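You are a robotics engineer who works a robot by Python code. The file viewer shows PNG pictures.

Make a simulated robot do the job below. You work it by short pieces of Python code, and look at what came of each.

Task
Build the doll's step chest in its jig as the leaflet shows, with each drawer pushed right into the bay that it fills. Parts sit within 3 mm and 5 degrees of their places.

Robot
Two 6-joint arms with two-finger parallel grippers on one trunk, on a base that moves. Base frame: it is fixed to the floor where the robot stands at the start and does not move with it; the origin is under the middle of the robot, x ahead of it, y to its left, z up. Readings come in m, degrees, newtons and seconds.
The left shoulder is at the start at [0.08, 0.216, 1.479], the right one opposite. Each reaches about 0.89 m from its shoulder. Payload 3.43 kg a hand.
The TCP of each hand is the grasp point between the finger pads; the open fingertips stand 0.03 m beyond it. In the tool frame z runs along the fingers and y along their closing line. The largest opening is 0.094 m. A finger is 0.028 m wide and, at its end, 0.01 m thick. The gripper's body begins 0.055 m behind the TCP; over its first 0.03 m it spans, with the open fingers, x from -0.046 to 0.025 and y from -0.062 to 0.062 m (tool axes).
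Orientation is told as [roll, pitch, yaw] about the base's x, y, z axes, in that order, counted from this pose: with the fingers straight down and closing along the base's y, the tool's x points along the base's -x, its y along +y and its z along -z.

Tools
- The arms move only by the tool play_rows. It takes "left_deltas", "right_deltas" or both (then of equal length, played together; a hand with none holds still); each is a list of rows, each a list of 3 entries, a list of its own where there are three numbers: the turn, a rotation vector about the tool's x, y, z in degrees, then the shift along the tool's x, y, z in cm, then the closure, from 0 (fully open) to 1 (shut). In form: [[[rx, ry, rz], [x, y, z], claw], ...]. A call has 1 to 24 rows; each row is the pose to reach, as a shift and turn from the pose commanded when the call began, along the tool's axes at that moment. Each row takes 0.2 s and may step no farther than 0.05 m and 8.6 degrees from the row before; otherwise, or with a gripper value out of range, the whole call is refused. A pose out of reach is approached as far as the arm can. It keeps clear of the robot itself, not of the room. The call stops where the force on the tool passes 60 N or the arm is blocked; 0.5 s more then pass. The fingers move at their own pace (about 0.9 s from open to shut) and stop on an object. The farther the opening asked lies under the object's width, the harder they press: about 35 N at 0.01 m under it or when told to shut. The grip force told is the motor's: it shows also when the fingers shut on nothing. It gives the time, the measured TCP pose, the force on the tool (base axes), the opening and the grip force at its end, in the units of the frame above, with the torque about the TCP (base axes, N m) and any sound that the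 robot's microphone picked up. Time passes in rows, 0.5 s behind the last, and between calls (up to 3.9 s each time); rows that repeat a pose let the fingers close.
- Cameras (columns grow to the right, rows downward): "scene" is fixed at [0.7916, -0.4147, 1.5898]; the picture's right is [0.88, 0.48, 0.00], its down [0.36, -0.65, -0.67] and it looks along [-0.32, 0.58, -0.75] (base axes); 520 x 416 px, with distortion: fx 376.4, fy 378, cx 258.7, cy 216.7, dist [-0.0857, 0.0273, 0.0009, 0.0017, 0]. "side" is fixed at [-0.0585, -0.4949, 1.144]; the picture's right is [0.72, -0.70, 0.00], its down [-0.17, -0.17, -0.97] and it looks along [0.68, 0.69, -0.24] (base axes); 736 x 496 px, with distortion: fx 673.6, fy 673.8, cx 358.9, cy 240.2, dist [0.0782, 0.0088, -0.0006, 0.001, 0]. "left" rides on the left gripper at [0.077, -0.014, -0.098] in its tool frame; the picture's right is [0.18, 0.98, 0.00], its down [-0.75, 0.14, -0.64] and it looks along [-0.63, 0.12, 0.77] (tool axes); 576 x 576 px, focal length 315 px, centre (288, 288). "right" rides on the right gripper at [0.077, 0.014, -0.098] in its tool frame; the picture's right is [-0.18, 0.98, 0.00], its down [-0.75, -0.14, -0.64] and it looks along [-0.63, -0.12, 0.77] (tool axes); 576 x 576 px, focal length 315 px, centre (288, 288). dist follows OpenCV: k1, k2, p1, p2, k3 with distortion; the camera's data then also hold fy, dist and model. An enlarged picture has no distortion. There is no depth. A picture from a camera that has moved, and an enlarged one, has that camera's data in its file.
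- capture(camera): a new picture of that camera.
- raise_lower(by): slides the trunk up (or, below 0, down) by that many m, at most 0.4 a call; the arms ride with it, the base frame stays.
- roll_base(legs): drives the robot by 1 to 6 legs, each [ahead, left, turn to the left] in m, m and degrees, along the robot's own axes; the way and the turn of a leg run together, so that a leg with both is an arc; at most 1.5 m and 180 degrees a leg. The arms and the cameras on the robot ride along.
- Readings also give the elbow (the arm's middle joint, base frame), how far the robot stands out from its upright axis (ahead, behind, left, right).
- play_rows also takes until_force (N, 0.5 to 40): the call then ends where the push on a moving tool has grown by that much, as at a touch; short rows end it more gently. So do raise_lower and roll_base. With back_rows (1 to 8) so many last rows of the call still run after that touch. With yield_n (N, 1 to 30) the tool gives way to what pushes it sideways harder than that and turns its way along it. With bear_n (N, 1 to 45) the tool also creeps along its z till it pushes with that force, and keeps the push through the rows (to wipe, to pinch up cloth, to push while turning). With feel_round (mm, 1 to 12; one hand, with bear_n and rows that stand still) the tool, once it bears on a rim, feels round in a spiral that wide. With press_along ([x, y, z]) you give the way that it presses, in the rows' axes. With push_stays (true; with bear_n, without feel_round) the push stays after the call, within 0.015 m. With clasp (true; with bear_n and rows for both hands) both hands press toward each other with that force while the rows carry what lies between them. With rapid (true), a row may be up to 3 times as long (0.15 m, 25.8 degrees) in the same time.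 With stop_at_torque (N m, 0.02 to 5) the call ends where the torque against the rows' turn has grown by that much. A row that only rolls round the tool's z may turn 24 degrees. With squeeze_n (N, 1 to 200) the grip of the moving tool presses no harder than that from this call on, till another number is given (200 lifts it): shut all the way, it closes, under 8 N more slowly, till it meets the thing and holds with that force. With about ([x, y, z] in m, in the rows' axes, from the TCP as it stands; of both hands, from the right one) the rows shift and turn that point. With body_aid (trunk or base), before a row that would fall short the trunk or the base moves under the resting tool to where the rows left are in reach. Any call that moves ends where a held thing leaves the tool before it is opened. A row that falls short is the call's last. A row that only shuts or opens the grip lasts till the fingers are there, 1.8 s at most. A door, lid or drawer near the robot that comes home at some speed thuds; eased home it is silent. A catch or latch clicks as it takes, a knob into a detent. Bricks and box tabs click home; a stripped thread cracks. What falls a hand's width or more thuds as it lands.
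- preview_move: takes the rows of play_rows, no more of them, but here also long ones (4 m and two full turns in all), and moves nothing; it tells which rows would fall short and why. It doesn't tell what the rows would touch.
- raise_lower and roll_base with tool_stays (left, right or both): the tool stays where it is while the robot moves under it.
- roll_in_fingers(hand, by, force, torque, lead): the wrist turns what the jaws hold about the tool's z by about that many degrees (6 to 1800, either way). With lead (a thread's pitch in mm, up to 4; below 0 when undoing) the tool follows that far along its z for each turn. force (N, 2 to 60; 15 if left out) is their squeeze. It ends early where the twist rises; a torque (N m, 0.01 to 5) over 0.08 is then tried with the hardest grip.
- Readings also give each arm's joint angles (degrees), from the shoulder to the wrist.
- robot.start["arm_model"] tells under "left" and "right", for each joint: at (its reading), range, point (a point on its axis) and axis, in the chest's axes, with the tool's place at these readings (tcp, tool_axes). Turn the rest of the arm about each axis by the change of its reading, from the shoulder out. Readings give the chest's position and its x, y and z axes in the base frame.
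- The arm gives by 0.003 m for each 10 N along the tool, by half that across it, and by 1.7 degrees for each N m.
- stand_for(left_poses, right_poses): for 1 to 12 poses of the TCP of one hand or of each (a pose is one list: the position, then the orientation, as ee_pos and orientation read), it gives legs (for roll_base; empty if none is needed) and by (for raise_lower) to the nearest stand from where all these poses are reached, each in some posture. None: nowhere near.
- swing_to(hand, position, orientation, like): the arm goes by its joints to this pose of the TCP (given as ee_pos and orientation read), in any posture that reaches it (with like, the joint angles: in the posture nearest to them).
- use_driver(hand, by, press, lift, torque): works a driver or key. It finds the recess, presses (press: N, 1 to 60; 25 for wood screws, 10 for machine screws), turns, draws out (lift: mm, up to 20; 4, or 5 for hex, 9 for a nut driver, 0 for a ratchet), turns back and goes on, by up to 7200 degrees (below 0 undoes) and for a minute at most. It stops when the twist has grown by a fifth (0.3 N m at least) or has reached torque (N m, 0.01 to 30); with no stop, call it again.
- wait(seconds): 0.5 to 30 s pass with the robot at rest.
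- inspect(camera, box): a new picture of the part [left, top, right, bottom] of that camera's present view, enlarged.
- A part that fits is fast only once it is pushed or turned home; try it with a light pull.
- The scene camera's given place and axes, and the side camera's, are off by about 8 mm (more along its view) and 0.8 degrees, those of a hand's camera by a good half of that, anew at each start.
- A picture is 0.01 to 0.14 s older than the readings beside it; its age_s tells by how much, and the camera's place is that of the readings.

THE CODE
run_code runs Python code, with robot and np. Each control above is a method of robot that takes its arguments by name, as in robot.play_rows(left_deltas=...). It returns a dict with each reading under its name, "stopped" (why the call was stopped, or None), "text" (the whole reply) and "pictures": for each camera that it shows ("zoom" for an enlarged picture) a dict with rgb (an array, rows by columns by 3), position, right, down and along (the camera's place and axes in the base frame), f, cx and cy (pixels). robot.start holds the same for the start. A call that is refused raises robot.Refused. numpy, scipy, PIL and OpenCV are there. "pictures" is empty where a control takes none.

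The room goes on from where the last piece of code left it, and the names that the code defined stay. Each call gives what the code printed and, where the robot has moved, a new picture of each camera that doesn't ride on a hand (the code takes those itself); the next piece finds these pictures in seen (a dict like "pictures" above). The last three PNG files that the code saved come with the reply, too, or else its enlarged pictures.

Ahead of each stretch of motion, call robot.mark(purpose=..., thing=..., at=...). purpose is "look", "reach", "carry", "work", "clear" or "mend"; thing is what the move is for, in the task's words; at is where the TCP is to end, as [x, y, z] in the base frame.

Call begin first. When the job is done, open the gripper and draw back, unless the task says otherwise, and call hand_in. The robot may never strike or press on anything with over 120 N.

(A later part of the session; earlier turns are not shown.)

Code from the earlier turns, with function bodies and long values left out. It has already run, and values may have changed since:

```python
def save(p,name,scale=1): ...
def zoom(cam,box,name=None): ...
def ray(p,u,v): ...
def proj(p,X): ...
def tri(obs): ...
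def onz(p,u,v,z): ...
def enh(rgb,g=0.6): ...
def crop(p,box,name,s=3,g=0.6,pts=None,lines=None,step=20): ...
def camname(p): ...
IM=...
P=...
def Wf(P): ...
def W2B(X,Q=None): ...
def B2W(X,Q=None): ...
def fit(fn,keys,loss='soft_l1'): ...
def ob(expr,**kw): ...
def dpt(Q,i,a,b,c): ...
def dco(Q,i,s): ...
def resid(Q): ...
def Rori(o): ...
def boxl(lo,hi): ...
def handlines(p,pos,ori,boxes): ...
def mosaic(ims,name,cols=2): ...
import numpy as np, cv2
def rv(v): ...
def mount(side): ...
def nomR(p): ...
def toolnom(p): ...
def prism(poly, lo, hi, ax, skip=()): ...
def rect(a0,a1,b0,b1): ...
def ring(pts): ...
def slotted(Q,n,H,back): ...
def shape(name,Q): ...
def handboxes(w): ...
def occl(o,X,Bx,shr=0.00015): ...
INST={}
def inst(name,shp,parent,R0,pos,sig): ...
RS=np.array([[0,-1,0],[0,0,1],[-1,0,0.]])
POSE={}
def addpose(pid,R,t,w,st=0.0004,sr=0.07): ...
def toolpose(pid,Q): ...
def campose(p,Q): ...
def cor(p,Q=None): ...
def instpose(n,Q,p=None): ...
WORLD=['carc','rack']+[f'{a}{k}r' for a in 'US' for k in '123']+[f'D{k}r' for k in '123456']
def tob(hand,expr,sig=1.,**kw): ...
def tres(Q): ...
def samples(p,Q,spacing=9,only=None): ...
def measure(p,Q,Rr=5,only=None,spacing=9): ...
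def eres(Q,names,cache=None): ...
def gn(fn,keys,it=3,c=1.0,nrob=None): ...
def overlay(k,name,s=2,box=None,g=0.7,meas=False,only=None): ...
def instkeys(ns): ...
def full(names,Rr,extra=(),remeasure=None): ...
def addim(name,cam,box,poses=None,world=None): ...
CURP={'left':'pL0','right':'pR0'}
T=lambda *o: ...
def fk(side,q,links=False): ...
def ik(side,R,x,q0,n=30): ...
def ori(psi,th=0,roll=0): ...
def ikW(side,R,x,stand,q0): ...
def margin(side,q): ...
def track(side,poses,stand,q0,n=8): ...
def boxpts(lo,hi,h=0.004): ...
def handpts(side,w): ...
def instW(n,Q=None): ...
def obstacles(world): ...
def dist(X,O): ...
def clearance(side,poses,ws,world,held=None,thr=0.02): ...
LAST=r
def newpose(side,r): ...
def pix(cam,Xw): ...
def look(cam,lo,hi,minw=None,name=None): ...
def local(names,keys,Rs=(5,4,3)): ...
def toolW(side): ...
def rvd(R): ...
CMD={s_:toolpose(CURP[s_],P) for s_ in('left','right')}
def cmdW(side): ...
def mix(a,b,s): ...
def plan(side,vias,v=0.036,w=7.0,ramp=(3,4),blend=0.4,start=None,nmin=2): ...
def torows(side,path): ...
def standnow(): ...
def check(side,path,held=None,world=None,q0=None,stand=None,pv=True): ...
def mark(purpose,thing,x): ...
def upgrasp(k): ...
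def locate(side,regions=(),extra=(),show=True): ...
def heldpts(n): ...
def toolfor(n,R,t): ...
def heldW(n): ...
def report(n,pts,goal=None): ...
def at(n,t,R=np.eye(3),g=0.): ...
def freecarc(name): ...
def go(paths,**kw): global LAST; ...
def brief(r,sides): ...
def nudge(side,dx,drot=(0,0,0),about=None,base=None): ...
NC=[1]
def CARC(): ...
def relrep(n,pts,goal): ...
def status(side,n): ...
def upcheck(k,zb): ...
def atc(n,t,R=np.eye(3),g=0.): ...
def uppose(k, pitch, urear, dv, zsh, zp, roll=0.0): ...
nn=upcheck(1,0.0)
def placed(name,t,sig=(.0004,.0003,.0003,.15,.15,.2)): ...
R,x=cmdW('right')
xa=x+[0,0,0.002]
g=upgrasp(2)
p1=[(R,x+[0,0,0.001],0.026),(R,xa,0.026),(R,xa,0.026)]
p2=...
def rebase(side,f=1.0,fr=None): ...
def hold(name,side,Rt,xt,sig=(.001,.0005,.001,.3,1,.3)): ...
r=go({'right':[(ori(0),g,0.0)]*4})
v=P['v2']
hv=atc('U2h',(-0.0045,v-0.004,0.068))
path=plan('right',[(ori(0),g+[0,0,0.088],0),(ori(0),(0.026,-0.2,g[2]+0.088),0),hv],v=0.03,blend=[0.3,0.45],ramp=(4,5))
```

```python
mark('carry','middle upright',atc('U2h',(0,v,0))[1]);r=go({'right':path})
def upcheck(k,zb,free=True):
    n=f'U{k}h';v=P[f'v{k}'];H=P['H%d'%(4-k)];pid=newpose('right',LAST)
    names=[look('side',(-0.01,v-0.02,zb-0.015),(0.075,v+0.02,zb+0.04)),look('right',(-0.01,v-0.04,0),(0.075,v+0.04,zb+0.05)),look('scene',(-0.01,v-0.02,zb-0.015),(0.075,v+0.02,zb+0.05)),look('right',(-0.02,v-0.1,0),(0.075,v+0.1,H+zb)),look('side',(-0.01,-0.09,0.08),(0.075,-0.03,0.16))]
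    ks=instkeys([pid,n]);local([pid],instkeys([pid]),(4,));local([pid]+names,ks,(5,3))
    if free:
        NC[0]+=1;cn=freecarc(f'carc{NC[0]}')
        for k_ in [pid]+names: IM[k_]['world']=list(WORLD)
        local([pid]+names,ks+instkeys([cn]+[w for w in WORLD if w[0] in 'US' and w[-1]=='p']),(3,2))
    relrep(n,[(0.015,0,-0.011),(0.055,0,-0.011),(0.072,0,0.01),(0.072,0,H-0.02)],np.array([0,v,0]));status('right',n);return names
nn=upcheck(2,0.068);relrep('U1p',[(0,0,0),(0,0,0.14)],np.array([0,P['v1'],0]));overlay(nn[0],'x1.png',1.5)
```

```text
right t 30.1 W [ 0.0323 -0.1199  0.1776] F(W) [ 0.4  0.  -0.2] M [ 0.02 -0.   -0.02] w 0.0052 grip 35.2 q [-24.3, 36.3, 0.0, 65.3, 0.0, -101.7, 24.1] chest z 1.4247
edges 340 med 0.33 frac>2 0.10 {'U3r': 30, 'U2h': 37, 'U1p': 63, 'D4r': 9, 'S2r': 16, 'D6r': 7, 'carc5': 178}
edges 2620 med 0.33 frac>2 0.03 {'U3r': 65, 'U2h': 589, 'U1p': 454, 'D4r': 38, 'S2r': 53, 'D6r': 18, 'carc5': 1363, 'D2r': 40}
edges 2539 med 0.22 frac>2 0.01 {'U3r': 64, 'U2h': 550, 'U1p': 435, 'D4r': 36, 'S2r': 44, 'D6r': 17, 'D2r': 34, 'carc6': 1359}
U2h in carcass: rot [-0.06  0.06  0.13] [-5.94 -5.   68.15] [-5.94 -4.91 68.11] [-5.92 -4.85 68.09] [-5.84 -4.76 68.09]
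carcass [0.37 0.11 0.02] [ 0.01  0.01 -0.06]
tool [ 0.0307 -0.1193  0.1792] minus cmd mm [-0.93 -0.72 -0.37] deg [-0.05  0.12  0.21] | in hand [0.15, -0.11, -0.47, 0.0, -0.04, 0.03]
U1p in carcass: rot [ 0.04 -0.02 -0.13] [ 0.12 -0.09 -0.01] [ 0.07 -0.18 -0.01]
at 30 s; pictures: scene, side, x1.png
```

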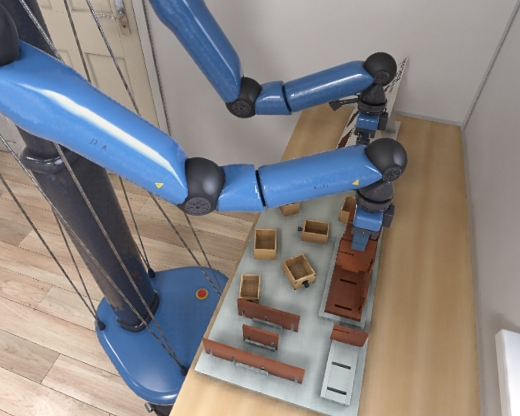

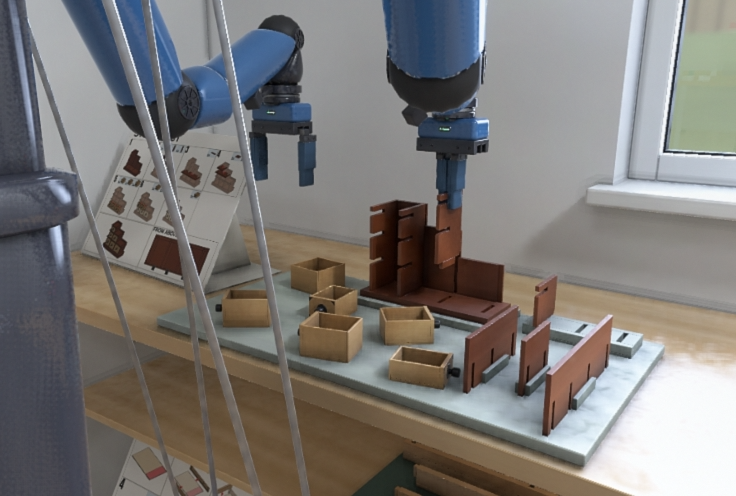

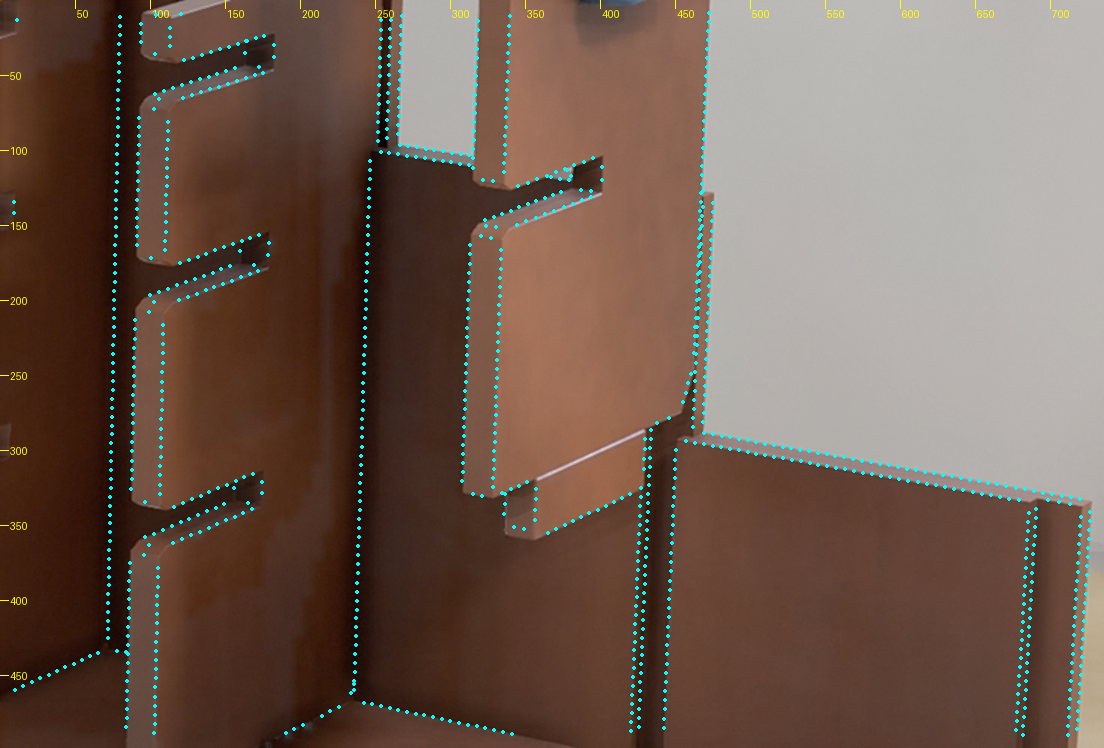

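```python
rebase('right',0.8,0.5)
seq=[(0.0687,-0.0038,0.0675,0.1),(0.0706,-0.0026,0.067,0.15),(0.0715,-0.0013,0.066,0.15),(0.0716,-0.0002,0.0648,0.15),(0.0716,0.0004,0.063,0.15),(0.0716,0.0005,0.0608,0.15),(0.0716,0.0005,0.058,0.15),(0.0716,0.0005,0.055,0.12),(0.0717,0.0004,0.0515,0.1),(0.0717,0.0003,0.047,0.05)]+[(0.0719,0.0001,z,0) for z in (0.042,0.037,0.032,0.027,0.022,0.018,0.015,0.0135)]
path=[uppose(2,0,u_,d_,z_,0.008,ro) for u_,d_,z_,ro in seq]
r=go({'right':path},until_force=4)
nn=upcheck(2,0.013);crop(IM[nn[0]],(100,50,560,499),'x1.png',2,step=50)
```

```text
right t 34.0 W [ 0.0369 -0.1149  0.124 ] F(W) [-1.5  0.4  0.1] M [-0.02  0.17 -0.01] w 0.0052 grip 35.2 q [-24.4, 38.1, 0.0, 52.3, 0.1, -90.4, 24.7] chest z 1.4252
edges 347 med 0.38 frac>2 0.04 {'U3r': 50, 'U2h': 45, 'U1p': 95, 'D4r': 4, 'S2r': 4, 'carc6': 149}
edges 2457 med 0.36 frac>2 0.03 {'U3r': 100, 'U2h': 484, 'U1p': 422, 'D4r': 153, 'S2r': 31, 'D2r': 13, 'carc6': 1254}
edges 2364 med 0.21 frac>2 0.01 {'U3r': 99, 'U2h': 444, 'U1p': 409, 'D4r': 134, 'S2r': 30, 'carc7': 1238, 'D2r': 10}
U2h in carcass: rot [ 0.07 -0.05 -0.51] [ 0.2   0.2  14.31] [ 0.2  -0.15 14.34] [ 0.18 -0.33 14.36] [ 0.12 -0.42 14.36]
carcass [0.29 0.   0.09] [0.01 0.03 0.01]
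tool [ 0.0368 -0.1146  0.1249] minus cmd mm [ 0.59 -0.22  0.34] deg [ 0.03  0.08 -0.34] | in hand [0.07, -0.05, -0.95, -0.04, -0.14, 0.13]
at 34 s; pictures: scene, side, x1.png
```

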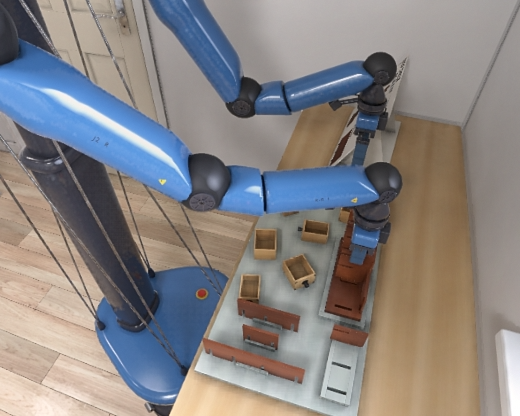

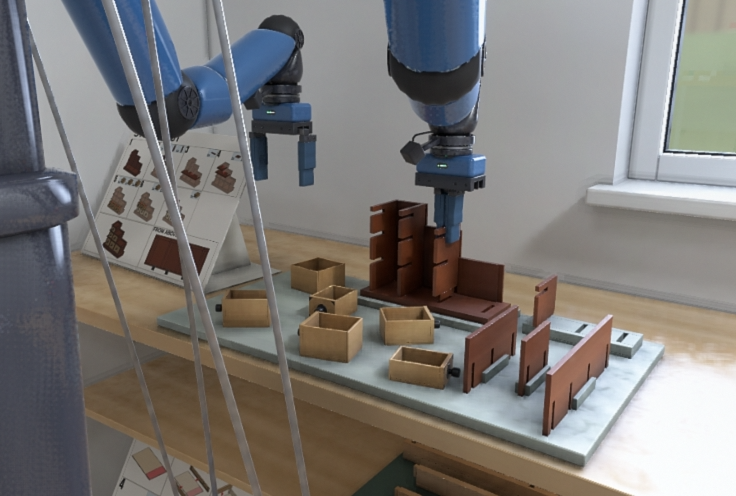

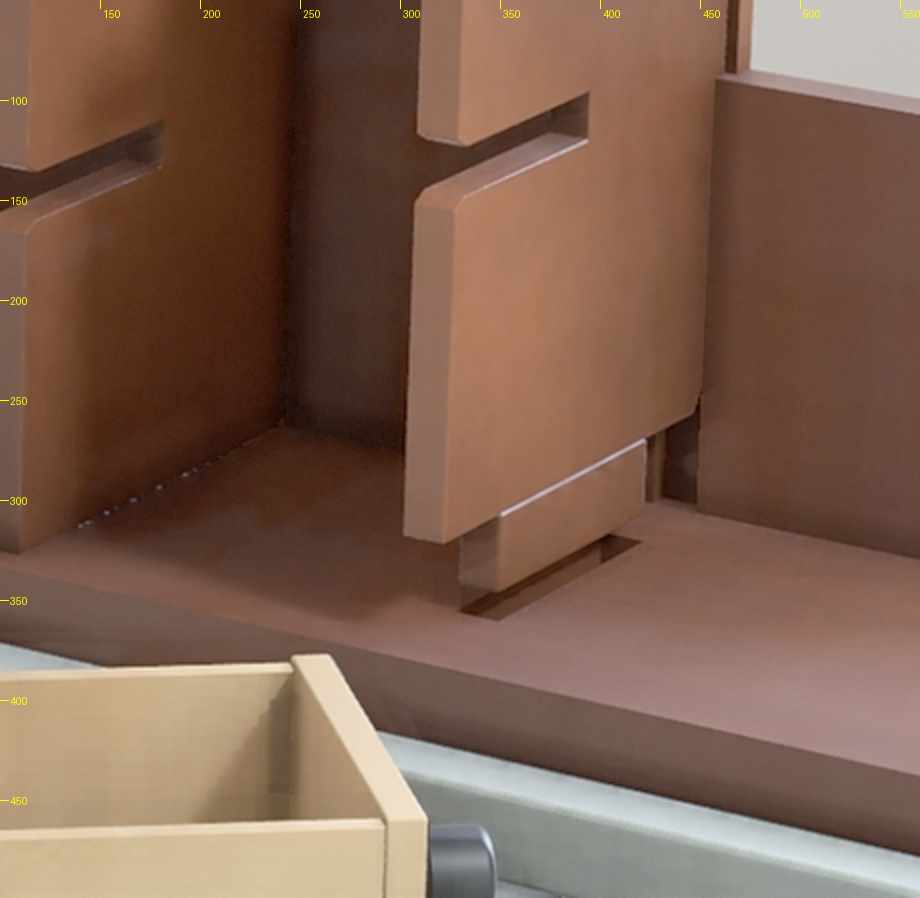

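```python
mark('work','middle upright',atc('U2h',(0,v,0))[1])
path=[nudge('right',(-0.0004,0,-z),(0,0,0.2)) for z in [0.0012,0.0025,0.0038,0.0052,0.007,0.009,0.0108,0.0123,0.0135,0.0145,0.0154,0.0162]]
r=go({'right':path},until_force=8)
nn=upcheck(2,0.0);crop(IM[nn[0]],(100,50,560,499),'x1.png',2,step=50)
```

```text
right t 36.5 W [ 0.038  -0.1138  0.1113] F(W) [-0.2 -0.7  2.5] M [-0.02  0.11 -0.02] w 0.0052 grip 35.3 q [-24.4, 38.7, 0.0, 48.6, 0.0, -87.4, 24.3] chest z 1.4253
edges 312 med 0.34 frac>2 0.05 {'U3r': 52, 'U2h': 39, 'U1p': 93, 'D4r': 3, 'carc7': 125}
edges 2345 med 0.31 frac>2 0.03 {'U3r': 113, 'U2h': 416, 'U1p': 415, 'D4r': 165, 'S2r': 42, 'carc7': 1190, 'D2r': 4}
edges 2232 med 0.25 frac>2 0.01 {'U3r': 104, 'U2h': 391, 'U1p': 396, 'D4r': 146, 'S2r': 42, 'carc8': 1150, 'D2r': 3}
U2h in carcass: rot [ 0.02  0.   -0.09] [ 0.14 -0.02  0.19] [ 0.14 -0.08  0.19] [ 0.14 -0.12  0.19] [ 0.14 -0.14  0.19]
carcass [ 0.24 -0.01  0.06] [0.02 0.03 0.04]
tool [ 0.0368 -0.1145  0.111 ] minus cmd mm [ 0.97 -0.17  2.65] deg [-0.01  0.1  -0.05] | in hand [0.05, -0.04, -0.66, -0.04, -0.12, 0.18]
at 37 s; pictures: scene, side, x1.png
```

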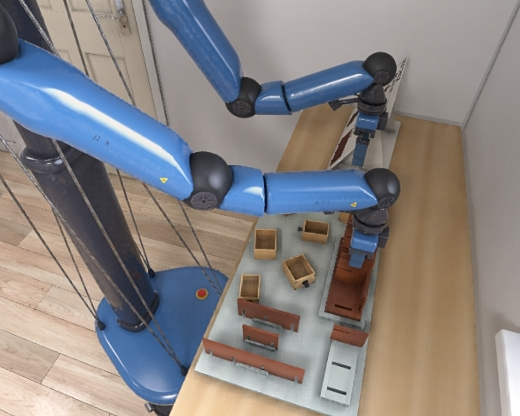

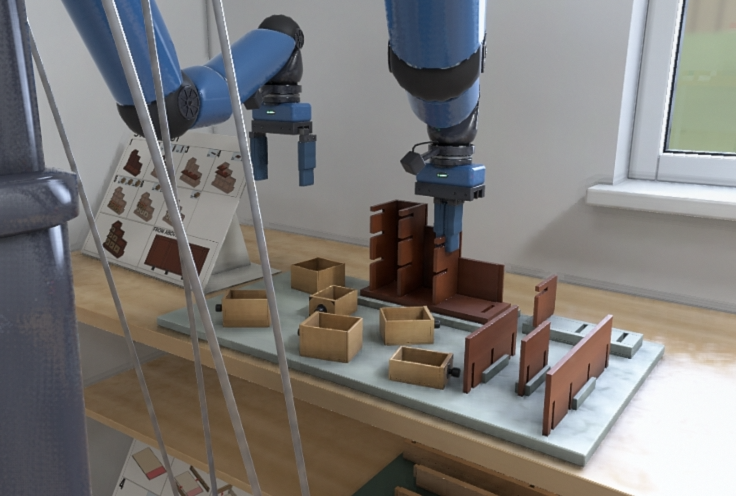

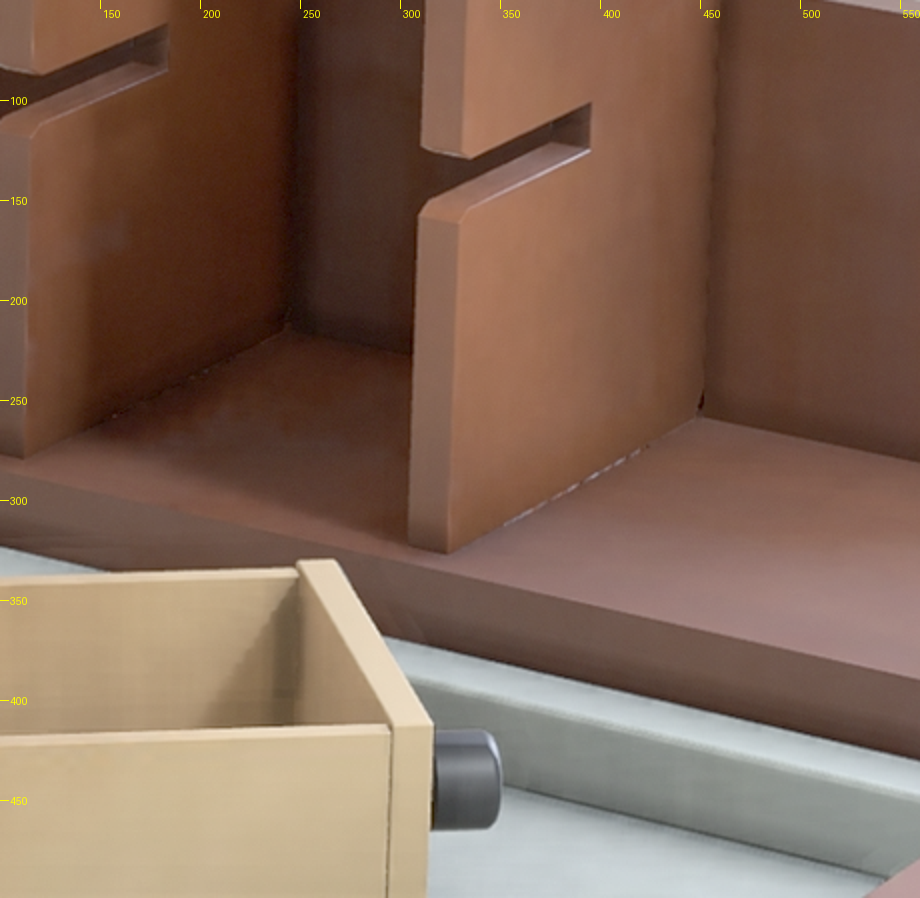

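```python
R,x=cmdW('right');xa=x+[0.0006,0,0.002]
placed('U2',(0,P['v2'],0));g=upgrasp(3)
p1=[(R,x+[0,0,0.001],0.026),(R,xa,0.026),(R,xa,0.026)]
p2=plan('right',[(ori(0),xa+[0,0,0.042],0.026),(ori(0),(0.05,-0.21,0.14),0.028),(ori(0),g+[0,0,0.042],0.028),(ori(0),g,0.028)],start=p1[-1],v=0.03,blend=[0.35,0.4,0.4],ramp=(3,5))
q=check('right',p1+p2,pv=False)
mark('clear','middle upright',xa);r=go({'right':p1})
mark('reach','short upright',g);r=go({'right':p2})
pid,nm=locate('right',[('right',(0.0,-0.29,-0.01),(0.08,-0.17,0.06))])
print(instW('U3r')[1],g)
```

```text
rows 15 q_end [ -9.  35.   0.  46.   0. -81.   9.] margin 18.6 err 0.0000 maxdq 5
clear {('fing', 'U2p'): (9.8, 0), ('fing', 'U3r'): (11.0, 12)}
right t 37.4 W [ 0.0402 -0.114   0.1111] F(W) [ 0.2  0.2 -0.1] M [-0.02  0.02 -0.01] w 0.0263 grip 0.2 q [-24.4, 39.0, 0.0, 48.2, 0.0, -87.3, 24.3] chest z 1.4257
right t 40.2 W [ 0.0585 -0.2666  0.058 ] F(W) [0.4 0.6 0.2] M [-0.03 -0.01 -0.02] w 0.0283 grip 0.1 q [-8.9, 35.3, 0.0, 45.4, 0.1, -80.7, 9.0] chest z 1.4257
edges 34 med 0.22 frac>2 0.00 {'U3r': 34}
edges 92 med 0.32 frac>2 0.02 {'U3r': 92}
tool [ 0.0578 -0.2657  0.0594] minus cmd mm [ 1.94  1.46 -2.21] deg [ 0.08  0.08 -0.2 ] | vision-reading [-0.75, 0.5, -0.18, -0.0, 0.0, 0.02]
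[ 0.0198 -0.2672 -0.0061] [ 0.0558 -0.2672  0.0616]
at 40 s; pictures: scene, side, 153_zoom.png
```

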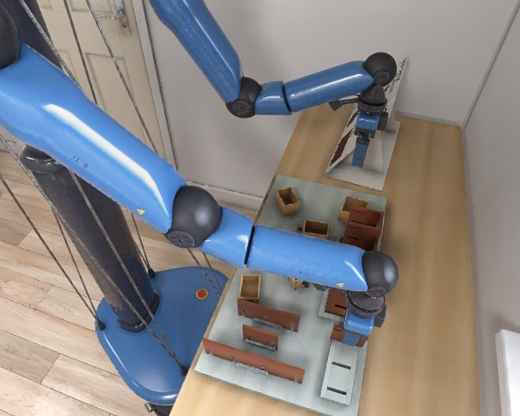

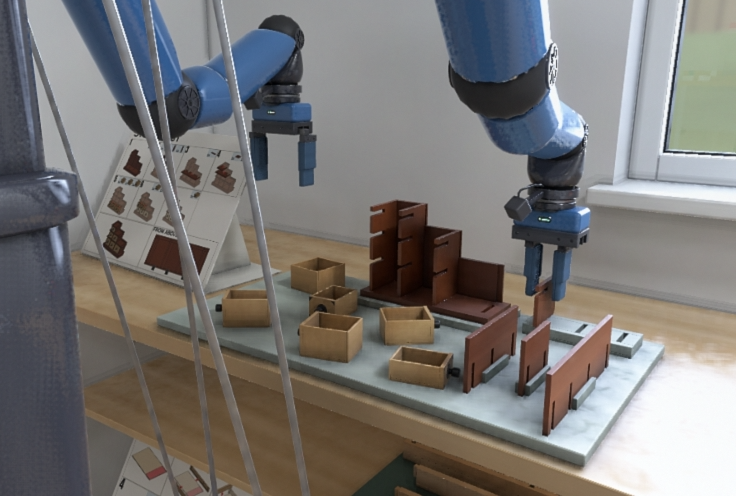

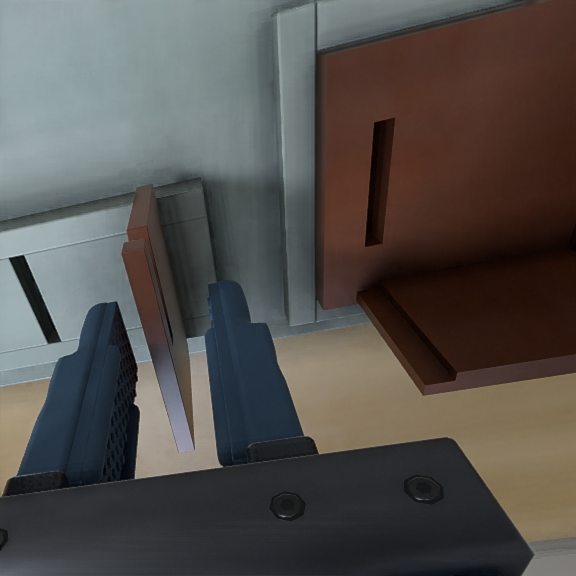

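```python
def samples(p,Q,spacing=9,only=None):
    Rc,tc=campose(p,Q);SH={n:shape(INST[n]['shape'],Q) for n in p['world']};PO={n:instpose(n,Q,p) for n in p['world']}
    H,Wd=p['rgb'].shape[:2];out={}
    for n in p['world']:
        if only and n not in only: continue
        E=SH[n][0]
        if len(E)==0: continue
        R,t=PO[n];Ec=(E@R.T+t-tc)@Rc;idx=[];fr=[];L3=np.linalg.norm(E[:,1]-E[:,0],axis=1)
        for i in range(len(E)):
            if Ec[i,:,2].max()<0.03: continue
            f=np.linspace(0,1,41);Y=Ec[i,0]*(1-f[:,None])+Ec[i,1]*f[:,None];k=Y[:,2]>0.03
            if k.sum()<2: continue
            f=f[k];uv=Y[k,:2]/Y[k,2:]*p['f'];S=np.r_[0,np.cumsum(np.linalg.norm(np.diff(uv,axis=0),axis=1))]
            if S[-1]<=9: continue
            m=min(400,max(1,int((S[-1]-8)/spacing)));idx+=[i]*m;fr+=list(np.interp(4+(np.arange(m)+.5)*(S[-1]-8)/m,S,f))
        if not idx: continue
        idx=np.array(idx);fr=np.array(fr);X=(E[idx,0]*(1-fr[:,None])+E[idx,1]*fr[:,None])@R.T+t;Xc=(X-tc)@Rc;q=Xc[:,:2]/Xc[:,2:]*p['f']+[p['cx'],p['cy']]
        ok=(q[:,0]>8)&(q[:,0]<Wd-9)&(q[:,1]>8)&(q[:,1]<H-9)
        for m in p['world']:
            Rm,tm=PO[m];j=np.where(ok)[0];ok[j]=~occl((tc-tm)@Rm,(X[j]-tm)@Rm,SH[m][1])
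        for h,pid in p['poses'].items():
            Rm,tm=toolpose(pid,Q);j=np.where(ok)[0];ok[j]=~occl((tc-tm)@Rm,(X[j]-tm)@Rm,handboxes(POSE[pid][2]))
        if ok.any():
            Y=Xc+(Ec[idx,1]-Ec[idx,0])*1e-3;d=Y[:,:2]/Y[:,2:]-Xc[:,:2]/Xc[:,2:];d/=np.linalg.norm(d,axis=1)[:,None];out[n]=(idx[ok],fr[ok],q[ok],d[ok])
    return out
local([pid]+nm,instkeys([pid]),(4,3));R,x=toolW('right');print(x,(x-cmdW('right')[1])*1000,rvd(R@cmdW('right')[0].T))
rebase('right',0.85,0.5);g2=g+[0.0008,0,-0.001]
r=go({'right':[(ori(0),g2,0.02)]+[(ori(0),g2,0.0)]*3});hold('U3','right',ori(0),g2)
v=P['v3'];hv=atc('U3h',(-0.0045,v-0.003,0.018))
path=plan('right',[(ori(0),g2+[0,0,0.034],0),(ori(0),(0.03,-0.225,g2[2]+0.032),0),hv],v=0.018,blend=[0.3,0.45],ramp=(3,4))
check('right',path,held=heldpts('U3h'),pv=False)
```

```text
edges 369 med 0.26 frac>2 0.02 {'U3r': 94, 'carc8': 273, 'S1r': 2}
[ 0.0578 -0.2656  0.0598] [ 1.9973  1.575  -1.8722] [ 0.0952  0.0487 -0.223 ]
right t 41.5 W [ 0.0564 -0.2675  0.0623] F(W) [-0.2 -0.6  0.3] M [-0.04  0.01  0.01] w 0.0054 grip 34.9 q [-8.8, 34.7, 0.0, 46.8, 0.0, -81.6, 9.0] chest z 1.4257
rows 10 q_end [-17.  32.   0.  56.  -0. -88.  17.] margin 24.5 err 0.0000 maxdq 4
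clear {('held', 'rack'): (-7.2, 0), ('held', 'carc8'): (3.9, 9), ('held', 'mat'): (8.8, 0)}
at 42 s; pictures: scene, side
```

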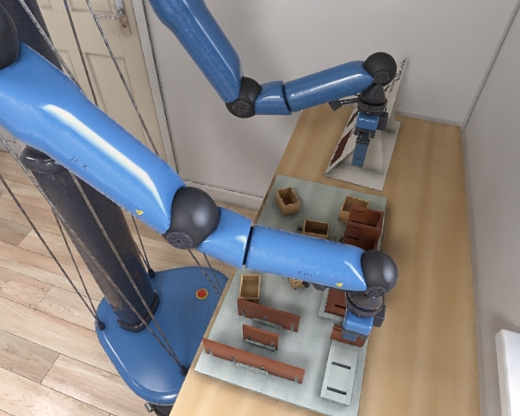

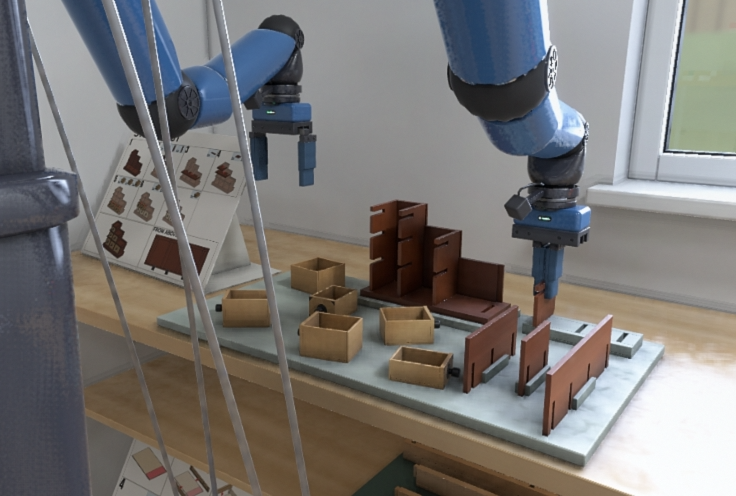

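```python
mark('carry','short upright',atc('U3h',(0,v,0))[1]);r=go({'right':path})
nn=upcheck(3,0.018);overlay(nn[0],'x1.png',1.5)
```

```text
right t 43.8 W [ 0.0315 -0.1922  0.0858] F(W) [-0.2 -0.4  0.5] M [ 0.05 -0.01  0.  ] w 0.0054 grip 34.9 q [-17.2, 31.6, 0.0, 56.8, 0.1, -88.3, 17.3] chest z 1.4257
edges 185 med 0.38 frac>2 0.04 {'U2p': 73, 'U1p': 7, 'S2r': 15, 'U3h': 30, 'carc8': 60}
edges 1781 med 0.26 frac>2 0.03 {'U2p': 360, 'S3r': 15, 'U1p': 134, 'D4r': 49, 'S2r': 124, 'U3h': 261, 'carc8': 838}
edges 1671 med 0.21 frac>2 0.01 {'U2p': 334, 'S3r': 12, 'U1p': 134, 'carc9': 814, 'D4r': 43, 'S2r': 119, 'U3h': 215}
U3h in carcass: rot [-0.07  0.17 -0.13] [-4.94 -3.36 18.58] [-4.95 -3.45 18.46] [-4.88 -3.47 18.41] [-4.79 -3.43 18.41]
carcass [ 0.23 -0.05  0.08] [ 0.02 -0.    0.03]
tool [ 0.0311 -0.1916  0.0865] minus cmd mm [-1.64 -0.23  1.81] deg [ 0.06  0.05 -0.26] | in hand [-1.22, -0.35, 1.21, 0.13, 0.09, -0.11]
at 44 s; pictures: scene, side, x1.png
```

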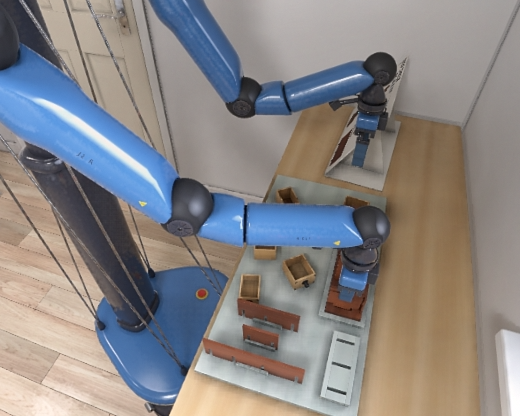

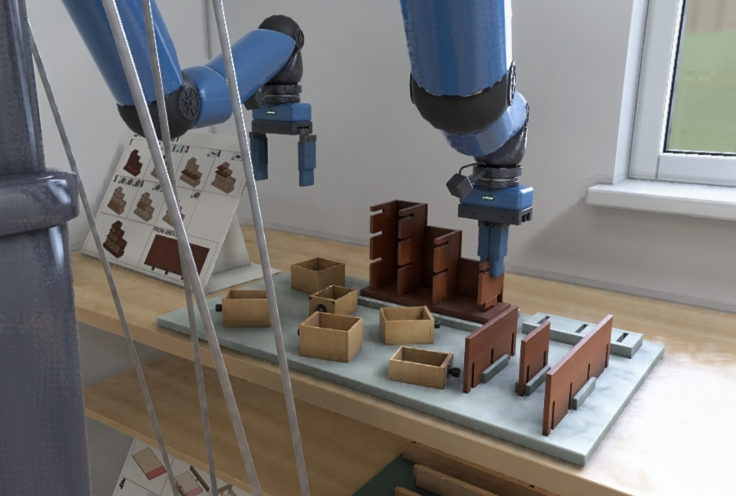

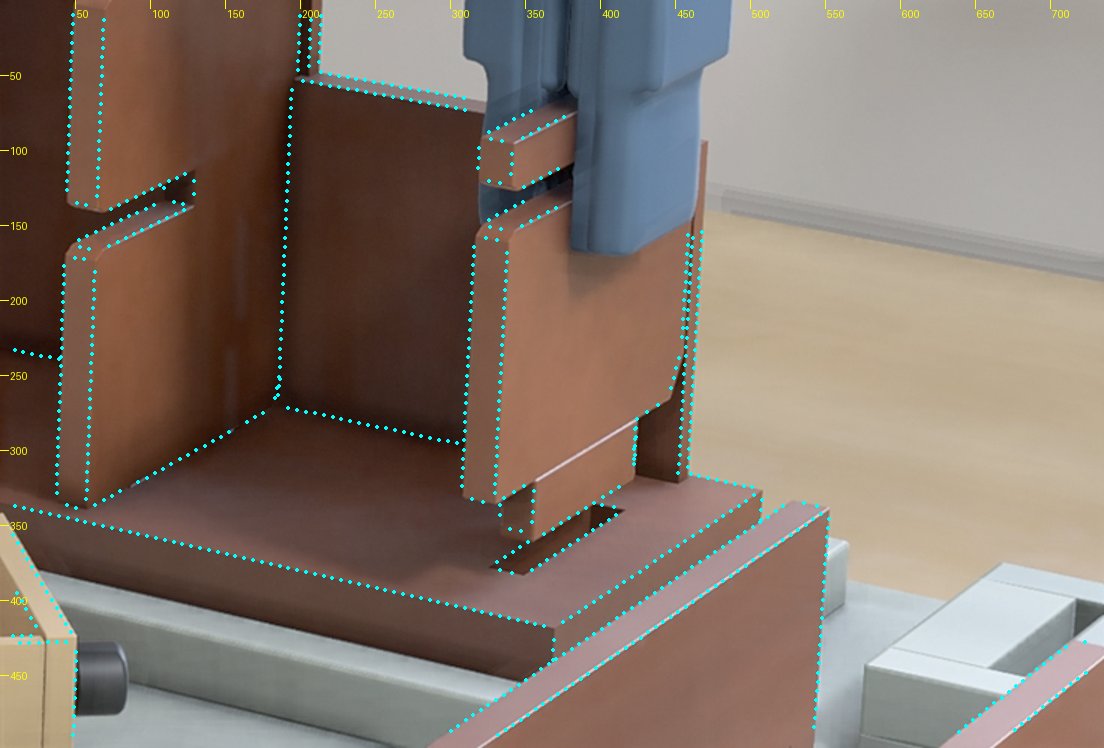

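```python
rebase('right',0.85,0.6)
seq=[(0.0688,-0.0028,0.0178),(0.0706,-0.0018,0.0168),(0.0716,-0.0008,0.0156),(0.0719,-0.0001,0.0145),(0.072,0.0002,0.0134),(0.072,0.0002,0.0123),(0.072,0.0002,0.0112),(0.072,0.0001,0.01),(0.072,0.0001,0.0086),(0.072,0,0.007),(0.072,0,0.0052),(0.072,0,0.0034),(0.072,0,0.0018),(0.072,0,0.0005),(0.072,0,-0.0006),(0.072,0,-0.0015),(0.072,0,-0.0022)]
path=[uppose(3,0,u_,d_,z_,0.008) for u_,d_,z_ in seq]
mark('work','short upright',atc('U3h',(0,v,0))[1]);r=go({'right':path},until_force=6)
nn=upcheck(3,0.0);crop(IM[nn[0]],(100,50,560,499),'x1.png',2,step=50)
```

```text
right t 47.6 W [ 0.0362 -0.1899  0.067 ] F(W) [-0.3 -0.4  4. ] M [-0.04  0.15 -0.01] w 0.0054 grip 34.6 q [-17.3, 33.8, 0.0, 49.4, 0.1, -83.2, 17.1] chest z 1.4257
edges 144 med 0.33 frac>2 0.07 {'U2p': 63, 'U1p': 3, 'carc9': 42, 'S2r': 16, 'U3h': 20}
edges 1700 med 0.24 frac>2 0.02 {'U2p': 327, 'S3r': 35, 'U1p': 133, 'carc9': 773, 'D4r': 50, 'S2r': 147, 'U3h': 235}
edges 1607 med 0.22 frac>2 0.00 {'U2p': 313, 'carc10': 750, 'S3r': 30, 'U1p': 127, 'D4r': 42, 'S2r': 130, 'U3h': 215}
U3h in carcass: rot [ 0.18 -0.06 -0.11] [-0.4  -0.29  0.2 ] [-0.4  -0.37  0.24] [-0.42 -0.46  0.25] [-0.45 -0.56  0.25]
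carcass [0.28 0.   0.09] [0.03 0.01 0.02]
tool [ 0.0359 -0.1888  0.068 ] minus cmd mm [ 0.33 -0.48  2.17] deg [0.02 0.14 0.13] | in hand [-0.84, -0.07, 1.09, -0.03, -0.09, 0.14]
at 48 s; pictures: scene, side, x1.png
```

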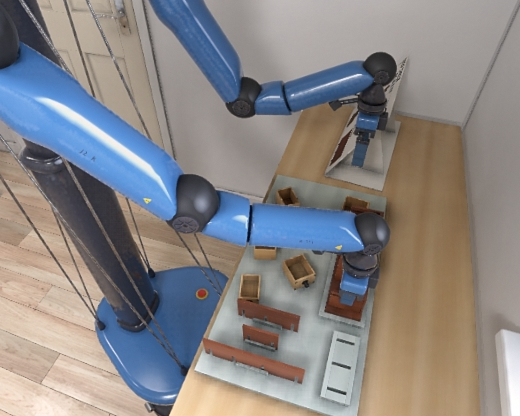

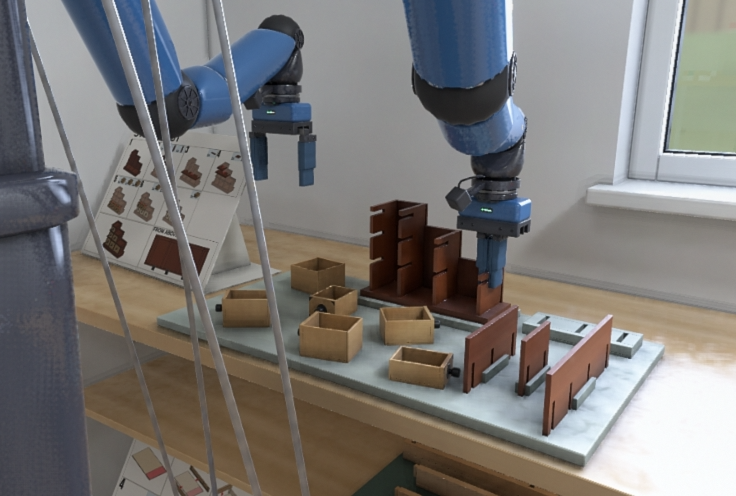

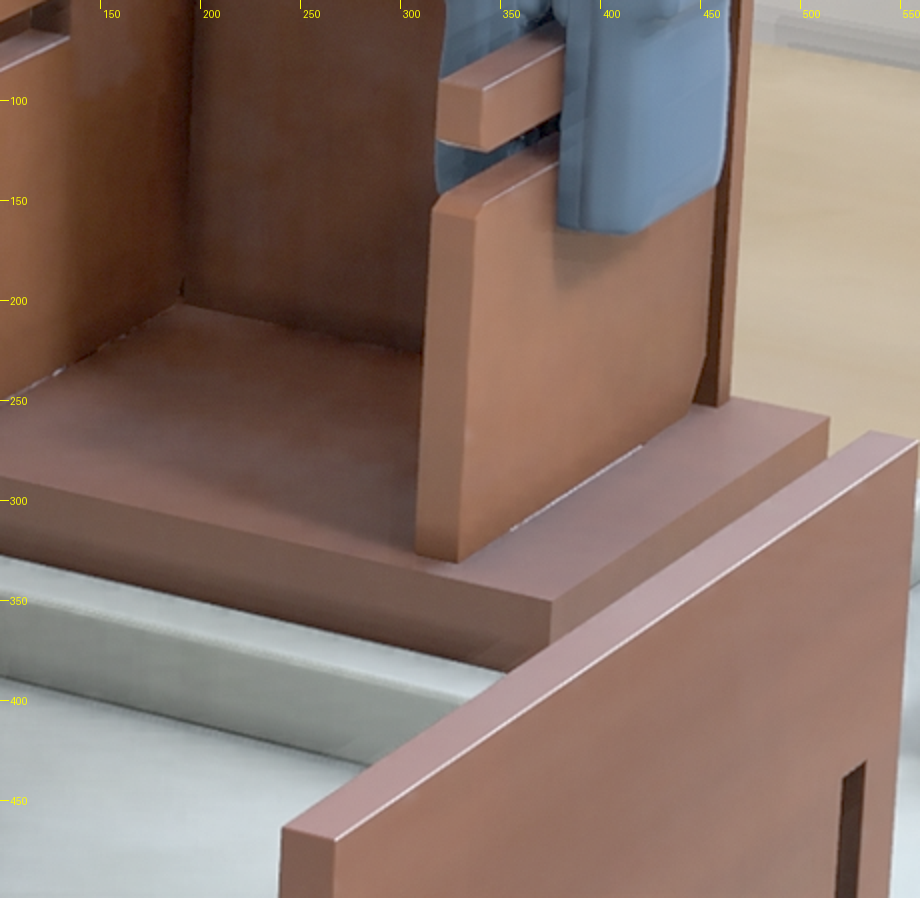

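```python
R,x=cmdW('right');xa=x+[0.0,0,0.002]
placed('U3',(-0.0003,P['v3']-0.0002,0))
SV=0.01576
def shelfgrasp(k,tv,yaw,ov=0.008):
    R,t=instW(f'S{k}r');Rg=RS.T@ori(0,-yaw);return RS@Rg,R@np.array([-ov,tv-SV,0])+t
Rg,g=shelfgrasp(1,-0.029,9)
p1=[(R,x+[0,0,0.001],0.026),(R,xa,0.026),(R,xa,0.026)]
p2=plan('right',[(ori(0),xa+[0,0,0.05],0.026),(ori(0,-2),(-0.1,-0.32,0.125),0.028),(Rg,g+[0.004,0,0.042],0.028),(Rg,g,0.028)],start=p1[-1],v=0.034,blend=[0.35,0.4,0.4],ramp=(3,6))
q=check('right',p1+p2,pv=False);print(g)
def drawgrasp(k,tilt,a,dc):
    R,t=instW(f'D{k}r');hd=np.degrees(np.arctan2(R[1,0],R[0,0]));return ori(hd,tilt),R@np.array([a,0,P[f'd{k}h']+dc])+t,hd
R3,g3,hd=drawgrasp(3,25,-0.002,0.004);wo=P['d3w']+0.02
pl=plan('left',[(ori(hd*0.6,15),(-0.14,0.09,0.16),0.085),(R3,g3+[-0.003,0.01,0.05],wo),(R3,g3,wo)],v=0.034,ramp=(3,6))
check('left',pl,pv=False);print(g3,hd)
# swing simulation
Wsw=[w for w in WORLD if w not in('S1r','D3r')]
inst('S1t','S1','right',Rg.T@instW('S1r')[0],Rg.T@(instW('S1r')[1]-g),[0]*6);hp=heldpts('S1t')
st=standnow();qa,e=ikW('right',ori(0,12),g+[0.01,0.0,0.105],st,q);print(qa.round(0),e)
def fkW(side,q,st):
    R,x=fk(side,q);Rb=rv([0,0,st[2]]);return Rb@R,Rb@x+[st[0],st[1],st[3]-P['oz']]
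for tgt in [(-0.1,-0.035,0.15),(-0.095,-0.032,0.13)]:
    qb,e=ikW('right',RS.T@Rg,tgt,st,[-55,5,0,60,70,55,30]);print(qb.round(0),e)
    ps=[fkW('right',qa+(qb-qa)*s,st) for s in np.linspace(0,1,21)]
    print(clearance('right',ps,0.006,Wsw,hp,0.06));print(np.array([np.r_[x,(hp@R.T+x)[:,2].min()] for R,x in ps])[::2])
```

```text
rows 18 q_end [   5.   -5.    0.  100.   -1. -105.   -5.] margin 3.1 err 0.0000 maxdq 9
clear {('fing', 'U3p'): (9.7, 1), ('fing', 'S1r'): (10.9, 17)}
[-0.1884 -0.3768  0.0555]
rows 17 q_end [ -6. -15.   0. 101.  24. -78. -71.] margin 2.3 err 0.0000 maxdq 5
clear {('fing', 'D3r'): (10.1, 14)}
[-0.203  -0.0306  0.0257] -74.32702782543497
[   6.  -12.    0.  126.    1. -102.   -5.] 5.062914787095918e-06
[-58.  -0.   0.  76.  78.  50.  19.] 2.478876975074634e-07
{('held', 'U1p'): (13.2, 9), ('held', 'S2r'): (19.4, 3), ('held', 'S3r'): (21.1, 2), ('held', 'carc10'): (21.8, 10), ('held', 'U2p'): (25.4, 7), ('fing', 'U1p'): (48.2, 10), ('held', 'U3p'): (53.2, 5), ('fing', 'carc10'): (57.8, 17)}
[[-0.1784 -0.3768  0.1605  0.0724]
 [-0.126  -0.3155  0.1535  0.0647]
 [-0.0888 -0.2473  0.1569  0.0728]
 [-0.0661 -0.181   0.1684  0.0941]
 [-0.055  -0.1233  0.1839  0.1234]
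 [-0.0516 -0.0781  0.1989  0.1541]
 [-0.0528 -0.0466  0.2085  0.1792]
 [-0.0573 -0.0282  0.2091  0.189 ]
 [-0.0653 -0.0212  0.1988  0.186 ]
 [-0.0788 -0.0238  0.1781  0.1714]
 [-0.1    -0.035   0.15    0.1471]]
[-57.   2.   0.  69.  74.  51.  24.] 3.96505074433558e-08
{('held', 'U1p'): (-1.6, 9), ('held', 'carc10'): (4.2, 11), ('held', 'U2p'): (11.9, 7), ('held', 'S2r'): (14.2, 3), ('held', 'S3r'): (17.5, 2), ('fing', 'U1p'): (31.9, 11), ('fing', 'carc10'): (37.5, 16), ('held', 'U3p'): (44.3, 5), ('fing', 'U2p'): (48.5, 8)}
[[-0.1784 -0.3768  0.1605  0.0724]
 [-0.1251 -0.317   0.1504  0.0616]
 [-0.0865 -0.2501  0.15    0.0655]
 [-0.0622 -0.1843  0.1571  0.0818]
 [-0.0494 -0.1264  0.1683  0.106 ]
 [-0.0447 -0.0801  0.1792  0.132 ]
 [-0.0452 -0.0471  0.1856  0.1534]
 [-0.0497 -0.027   0.1842  0.1642]
 [-0.0585 -0.0186  0.1737  0.1608]
 [-0.073  -0.0207  0.1547  0.1478]
 [-0.095  -0.032   0.13    0.1271]]
at 48 s; pictures: none, as the robot has not moved
```

```python
for sa_,th,tgt in [((-0.02,0.02,0.115),15,(-0.16,-0.06,0.17)),((-0.02,0.02,0.125),20,(-0.15,-0.05,0.17)),((-0.01,0.02,0.125),20,(-0.13,-0.04,0.17))]:
    qa,e=ikW('right',ori(0,th),g+sa_,st,q);qb,e2=ikW('right',RS.T@Rg,tgt,st,[-55,5,0,60,70,55,30]);print(qa.round(0),round(e,4),qb.round(0),round(e2,4))
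    ps=[fkW('right',qa+(qb-qa)*s,st) for s in np.linspace(0,1,21)];print(clearance('right',ps,0.006,Wsw,hp,0.06))
mark('clear','short upright',xa);r=go({'right':p1})
mark('reach','long shelf',g);r=go({'right':p2})
pid,nm=locate('right',[('right',(-0.24,-0.39,-0.02),(-0.05,-0.26,0.05))])
```

```text
[  2. -19.   0. 133.   0. -99.  -2.] 0.0 [-65.  -9.   0.  89.  83.  57.  13.] 0.0
{('held', 'S2r'): (33.7, 2), ('held', 'S3r'): (36.1, 1)}
[  2. -22.   0. 136.   1. -94.  -2.] 0.0 [-64.  -7.   0.  87.  83.  56.  13.] 0.0
{('held', 'S3r'): (43.7, 1), ('held', 'S2r'): (46.0, 2)}
[  2. -20.   0. 135.   1. -95.  -2.] 0.0 [-62.  -4.   0.  84.  82.  53.  13.] 0.0
{('held', 'S3r'): (41.9, 1), ('held', 'S2r'): (45.4, 2), ('held', 'carc10'): (59.4, 20), ('held', 'U1p'): (59.6, 20)}
right t 48.3 W [ 0.0386 -0.1898  0.0675] F(W) [ 0.4 -0.3  0.2] M [0.03 0.03 0.  ] w 0.0262 grip 0.0 q [-17.2, 33.7, 0.0, 49.8, 0.1, -83.4, 17.0] chest z 1.4251
right t 51.6 W [-0.1864 -0.3797  0.0547] F(W) [-0.6 -0.2  0.3] M [-0.03  0.01 -0.03] w 0.0274 grip 0.0 q [5.0, -4.5, 0.0, 100.1, -0.8, -104.6, -5.3] chest z 1.4251
edges 117 med 0.29 frac>2 0.00 {'S2r': 57, 'S3r': 19, 'D5r': 8, 'S1r': 33}
edges 285 med 0.32 frac>2 0.01 {'S2r': 136, 'S3r': 50, 'D5r': 23, 'S1r': 76}
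tool [-0.1866 -0.3779  0.0554] minus cmd mm [ 1.74 -1.02 -0.14] deg [ 0.02 -0.04  0.17] | vision-reading [-0.27, 1.3, 0.98, 0.04, 0.01, -0.02]
at 52 s; pictures: scene, side, 176_zoom.png
```

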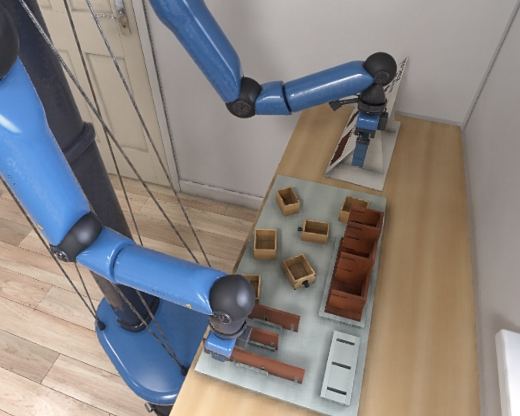

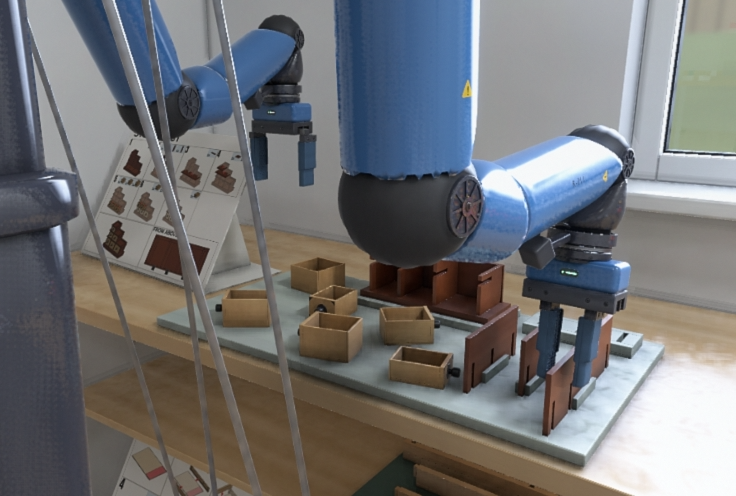

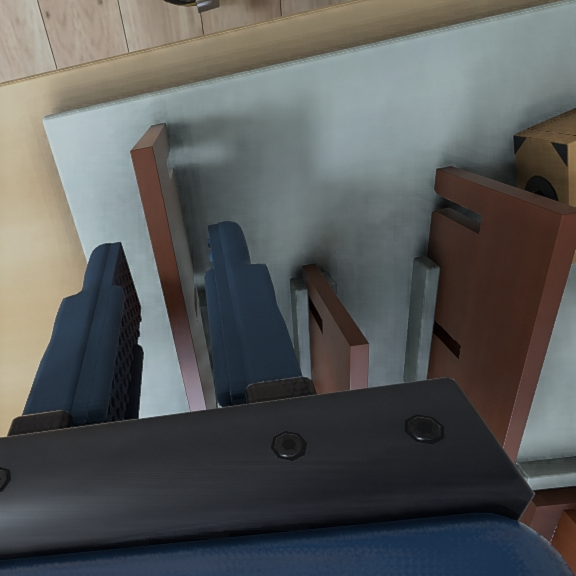

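```python
print(robot.preview_move(left_deltas=torows('left',pl))['text'])
mark('reach','bottom middle drawer',g3);r=go({'left':pl})
pid,nm=locate('left',[('left',(-0.24,-0.11,-0.02),(-0.15,-0.01,0.025))])
pid2,nm2=locate('right',[('right',(-0.24,-0.39,-0.02),(-0.05,-0.26,0.05))])
overlay(pid,'x1.png',1.5)
```

```text
every row is in reach
left t 55.9 W [-0.2028 -0.0276  0.0258] F(W) [-0.4 -0.8 -0.2] M [ 0.04 -0.01  0.05] w 0.0766 grip 0.1 q [-6.1, -15.0, 0.0, 101.7, 23.6, -78.0, -71.4] chest z 1.4251
edges 115 med 0.87 frac>2 0.17 {'U2p': 2, 'carc10': 11, 'U1p': 18, 'S1r': 1, 'D4r': 15, 'S2r': 15, 'D3r': 6, 'D5r': 22, 'D2r': 25}
edges 224 med 0.68 frac>2 0.18 {'U2p': 2, 'carc10': 13, 'U1p': 18, 'S1r': 6, 'D4r': 50, 'S2r': 43, 'D3r': 9, 'D5r': 60, 'D2r': 23}
tool [-0.2025 -0.0288  0.0262] minus cmd mm [0.56 1.78 0.57] deg [0.11 0.05 0.01] | vision-reading [0.41, -0.63, 0.2, 0.01, -0.02, 0.06]
edges 120 med 0.26 frac>2 0.00 {'S2r': 60, 'S3r': 19, 'D5r': 8, 'S1r': 33}
edges 285 med 0.30 frac>2 0.01 {'S2r': 137, 'S3r': 47, 'D5r': 24, 'S1r': 77}
tool [-0.1866 -0.3779  0.0554] minus cmd mm [ 1.8  -1.07 -0.13] deg [ 0.01 -0.12  0.16] | vision-reading [-0.35, 1.32, 0.86, 0.04, 0.01, -0.02]
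at 56 s; pictures: scene, side, x1.png
```

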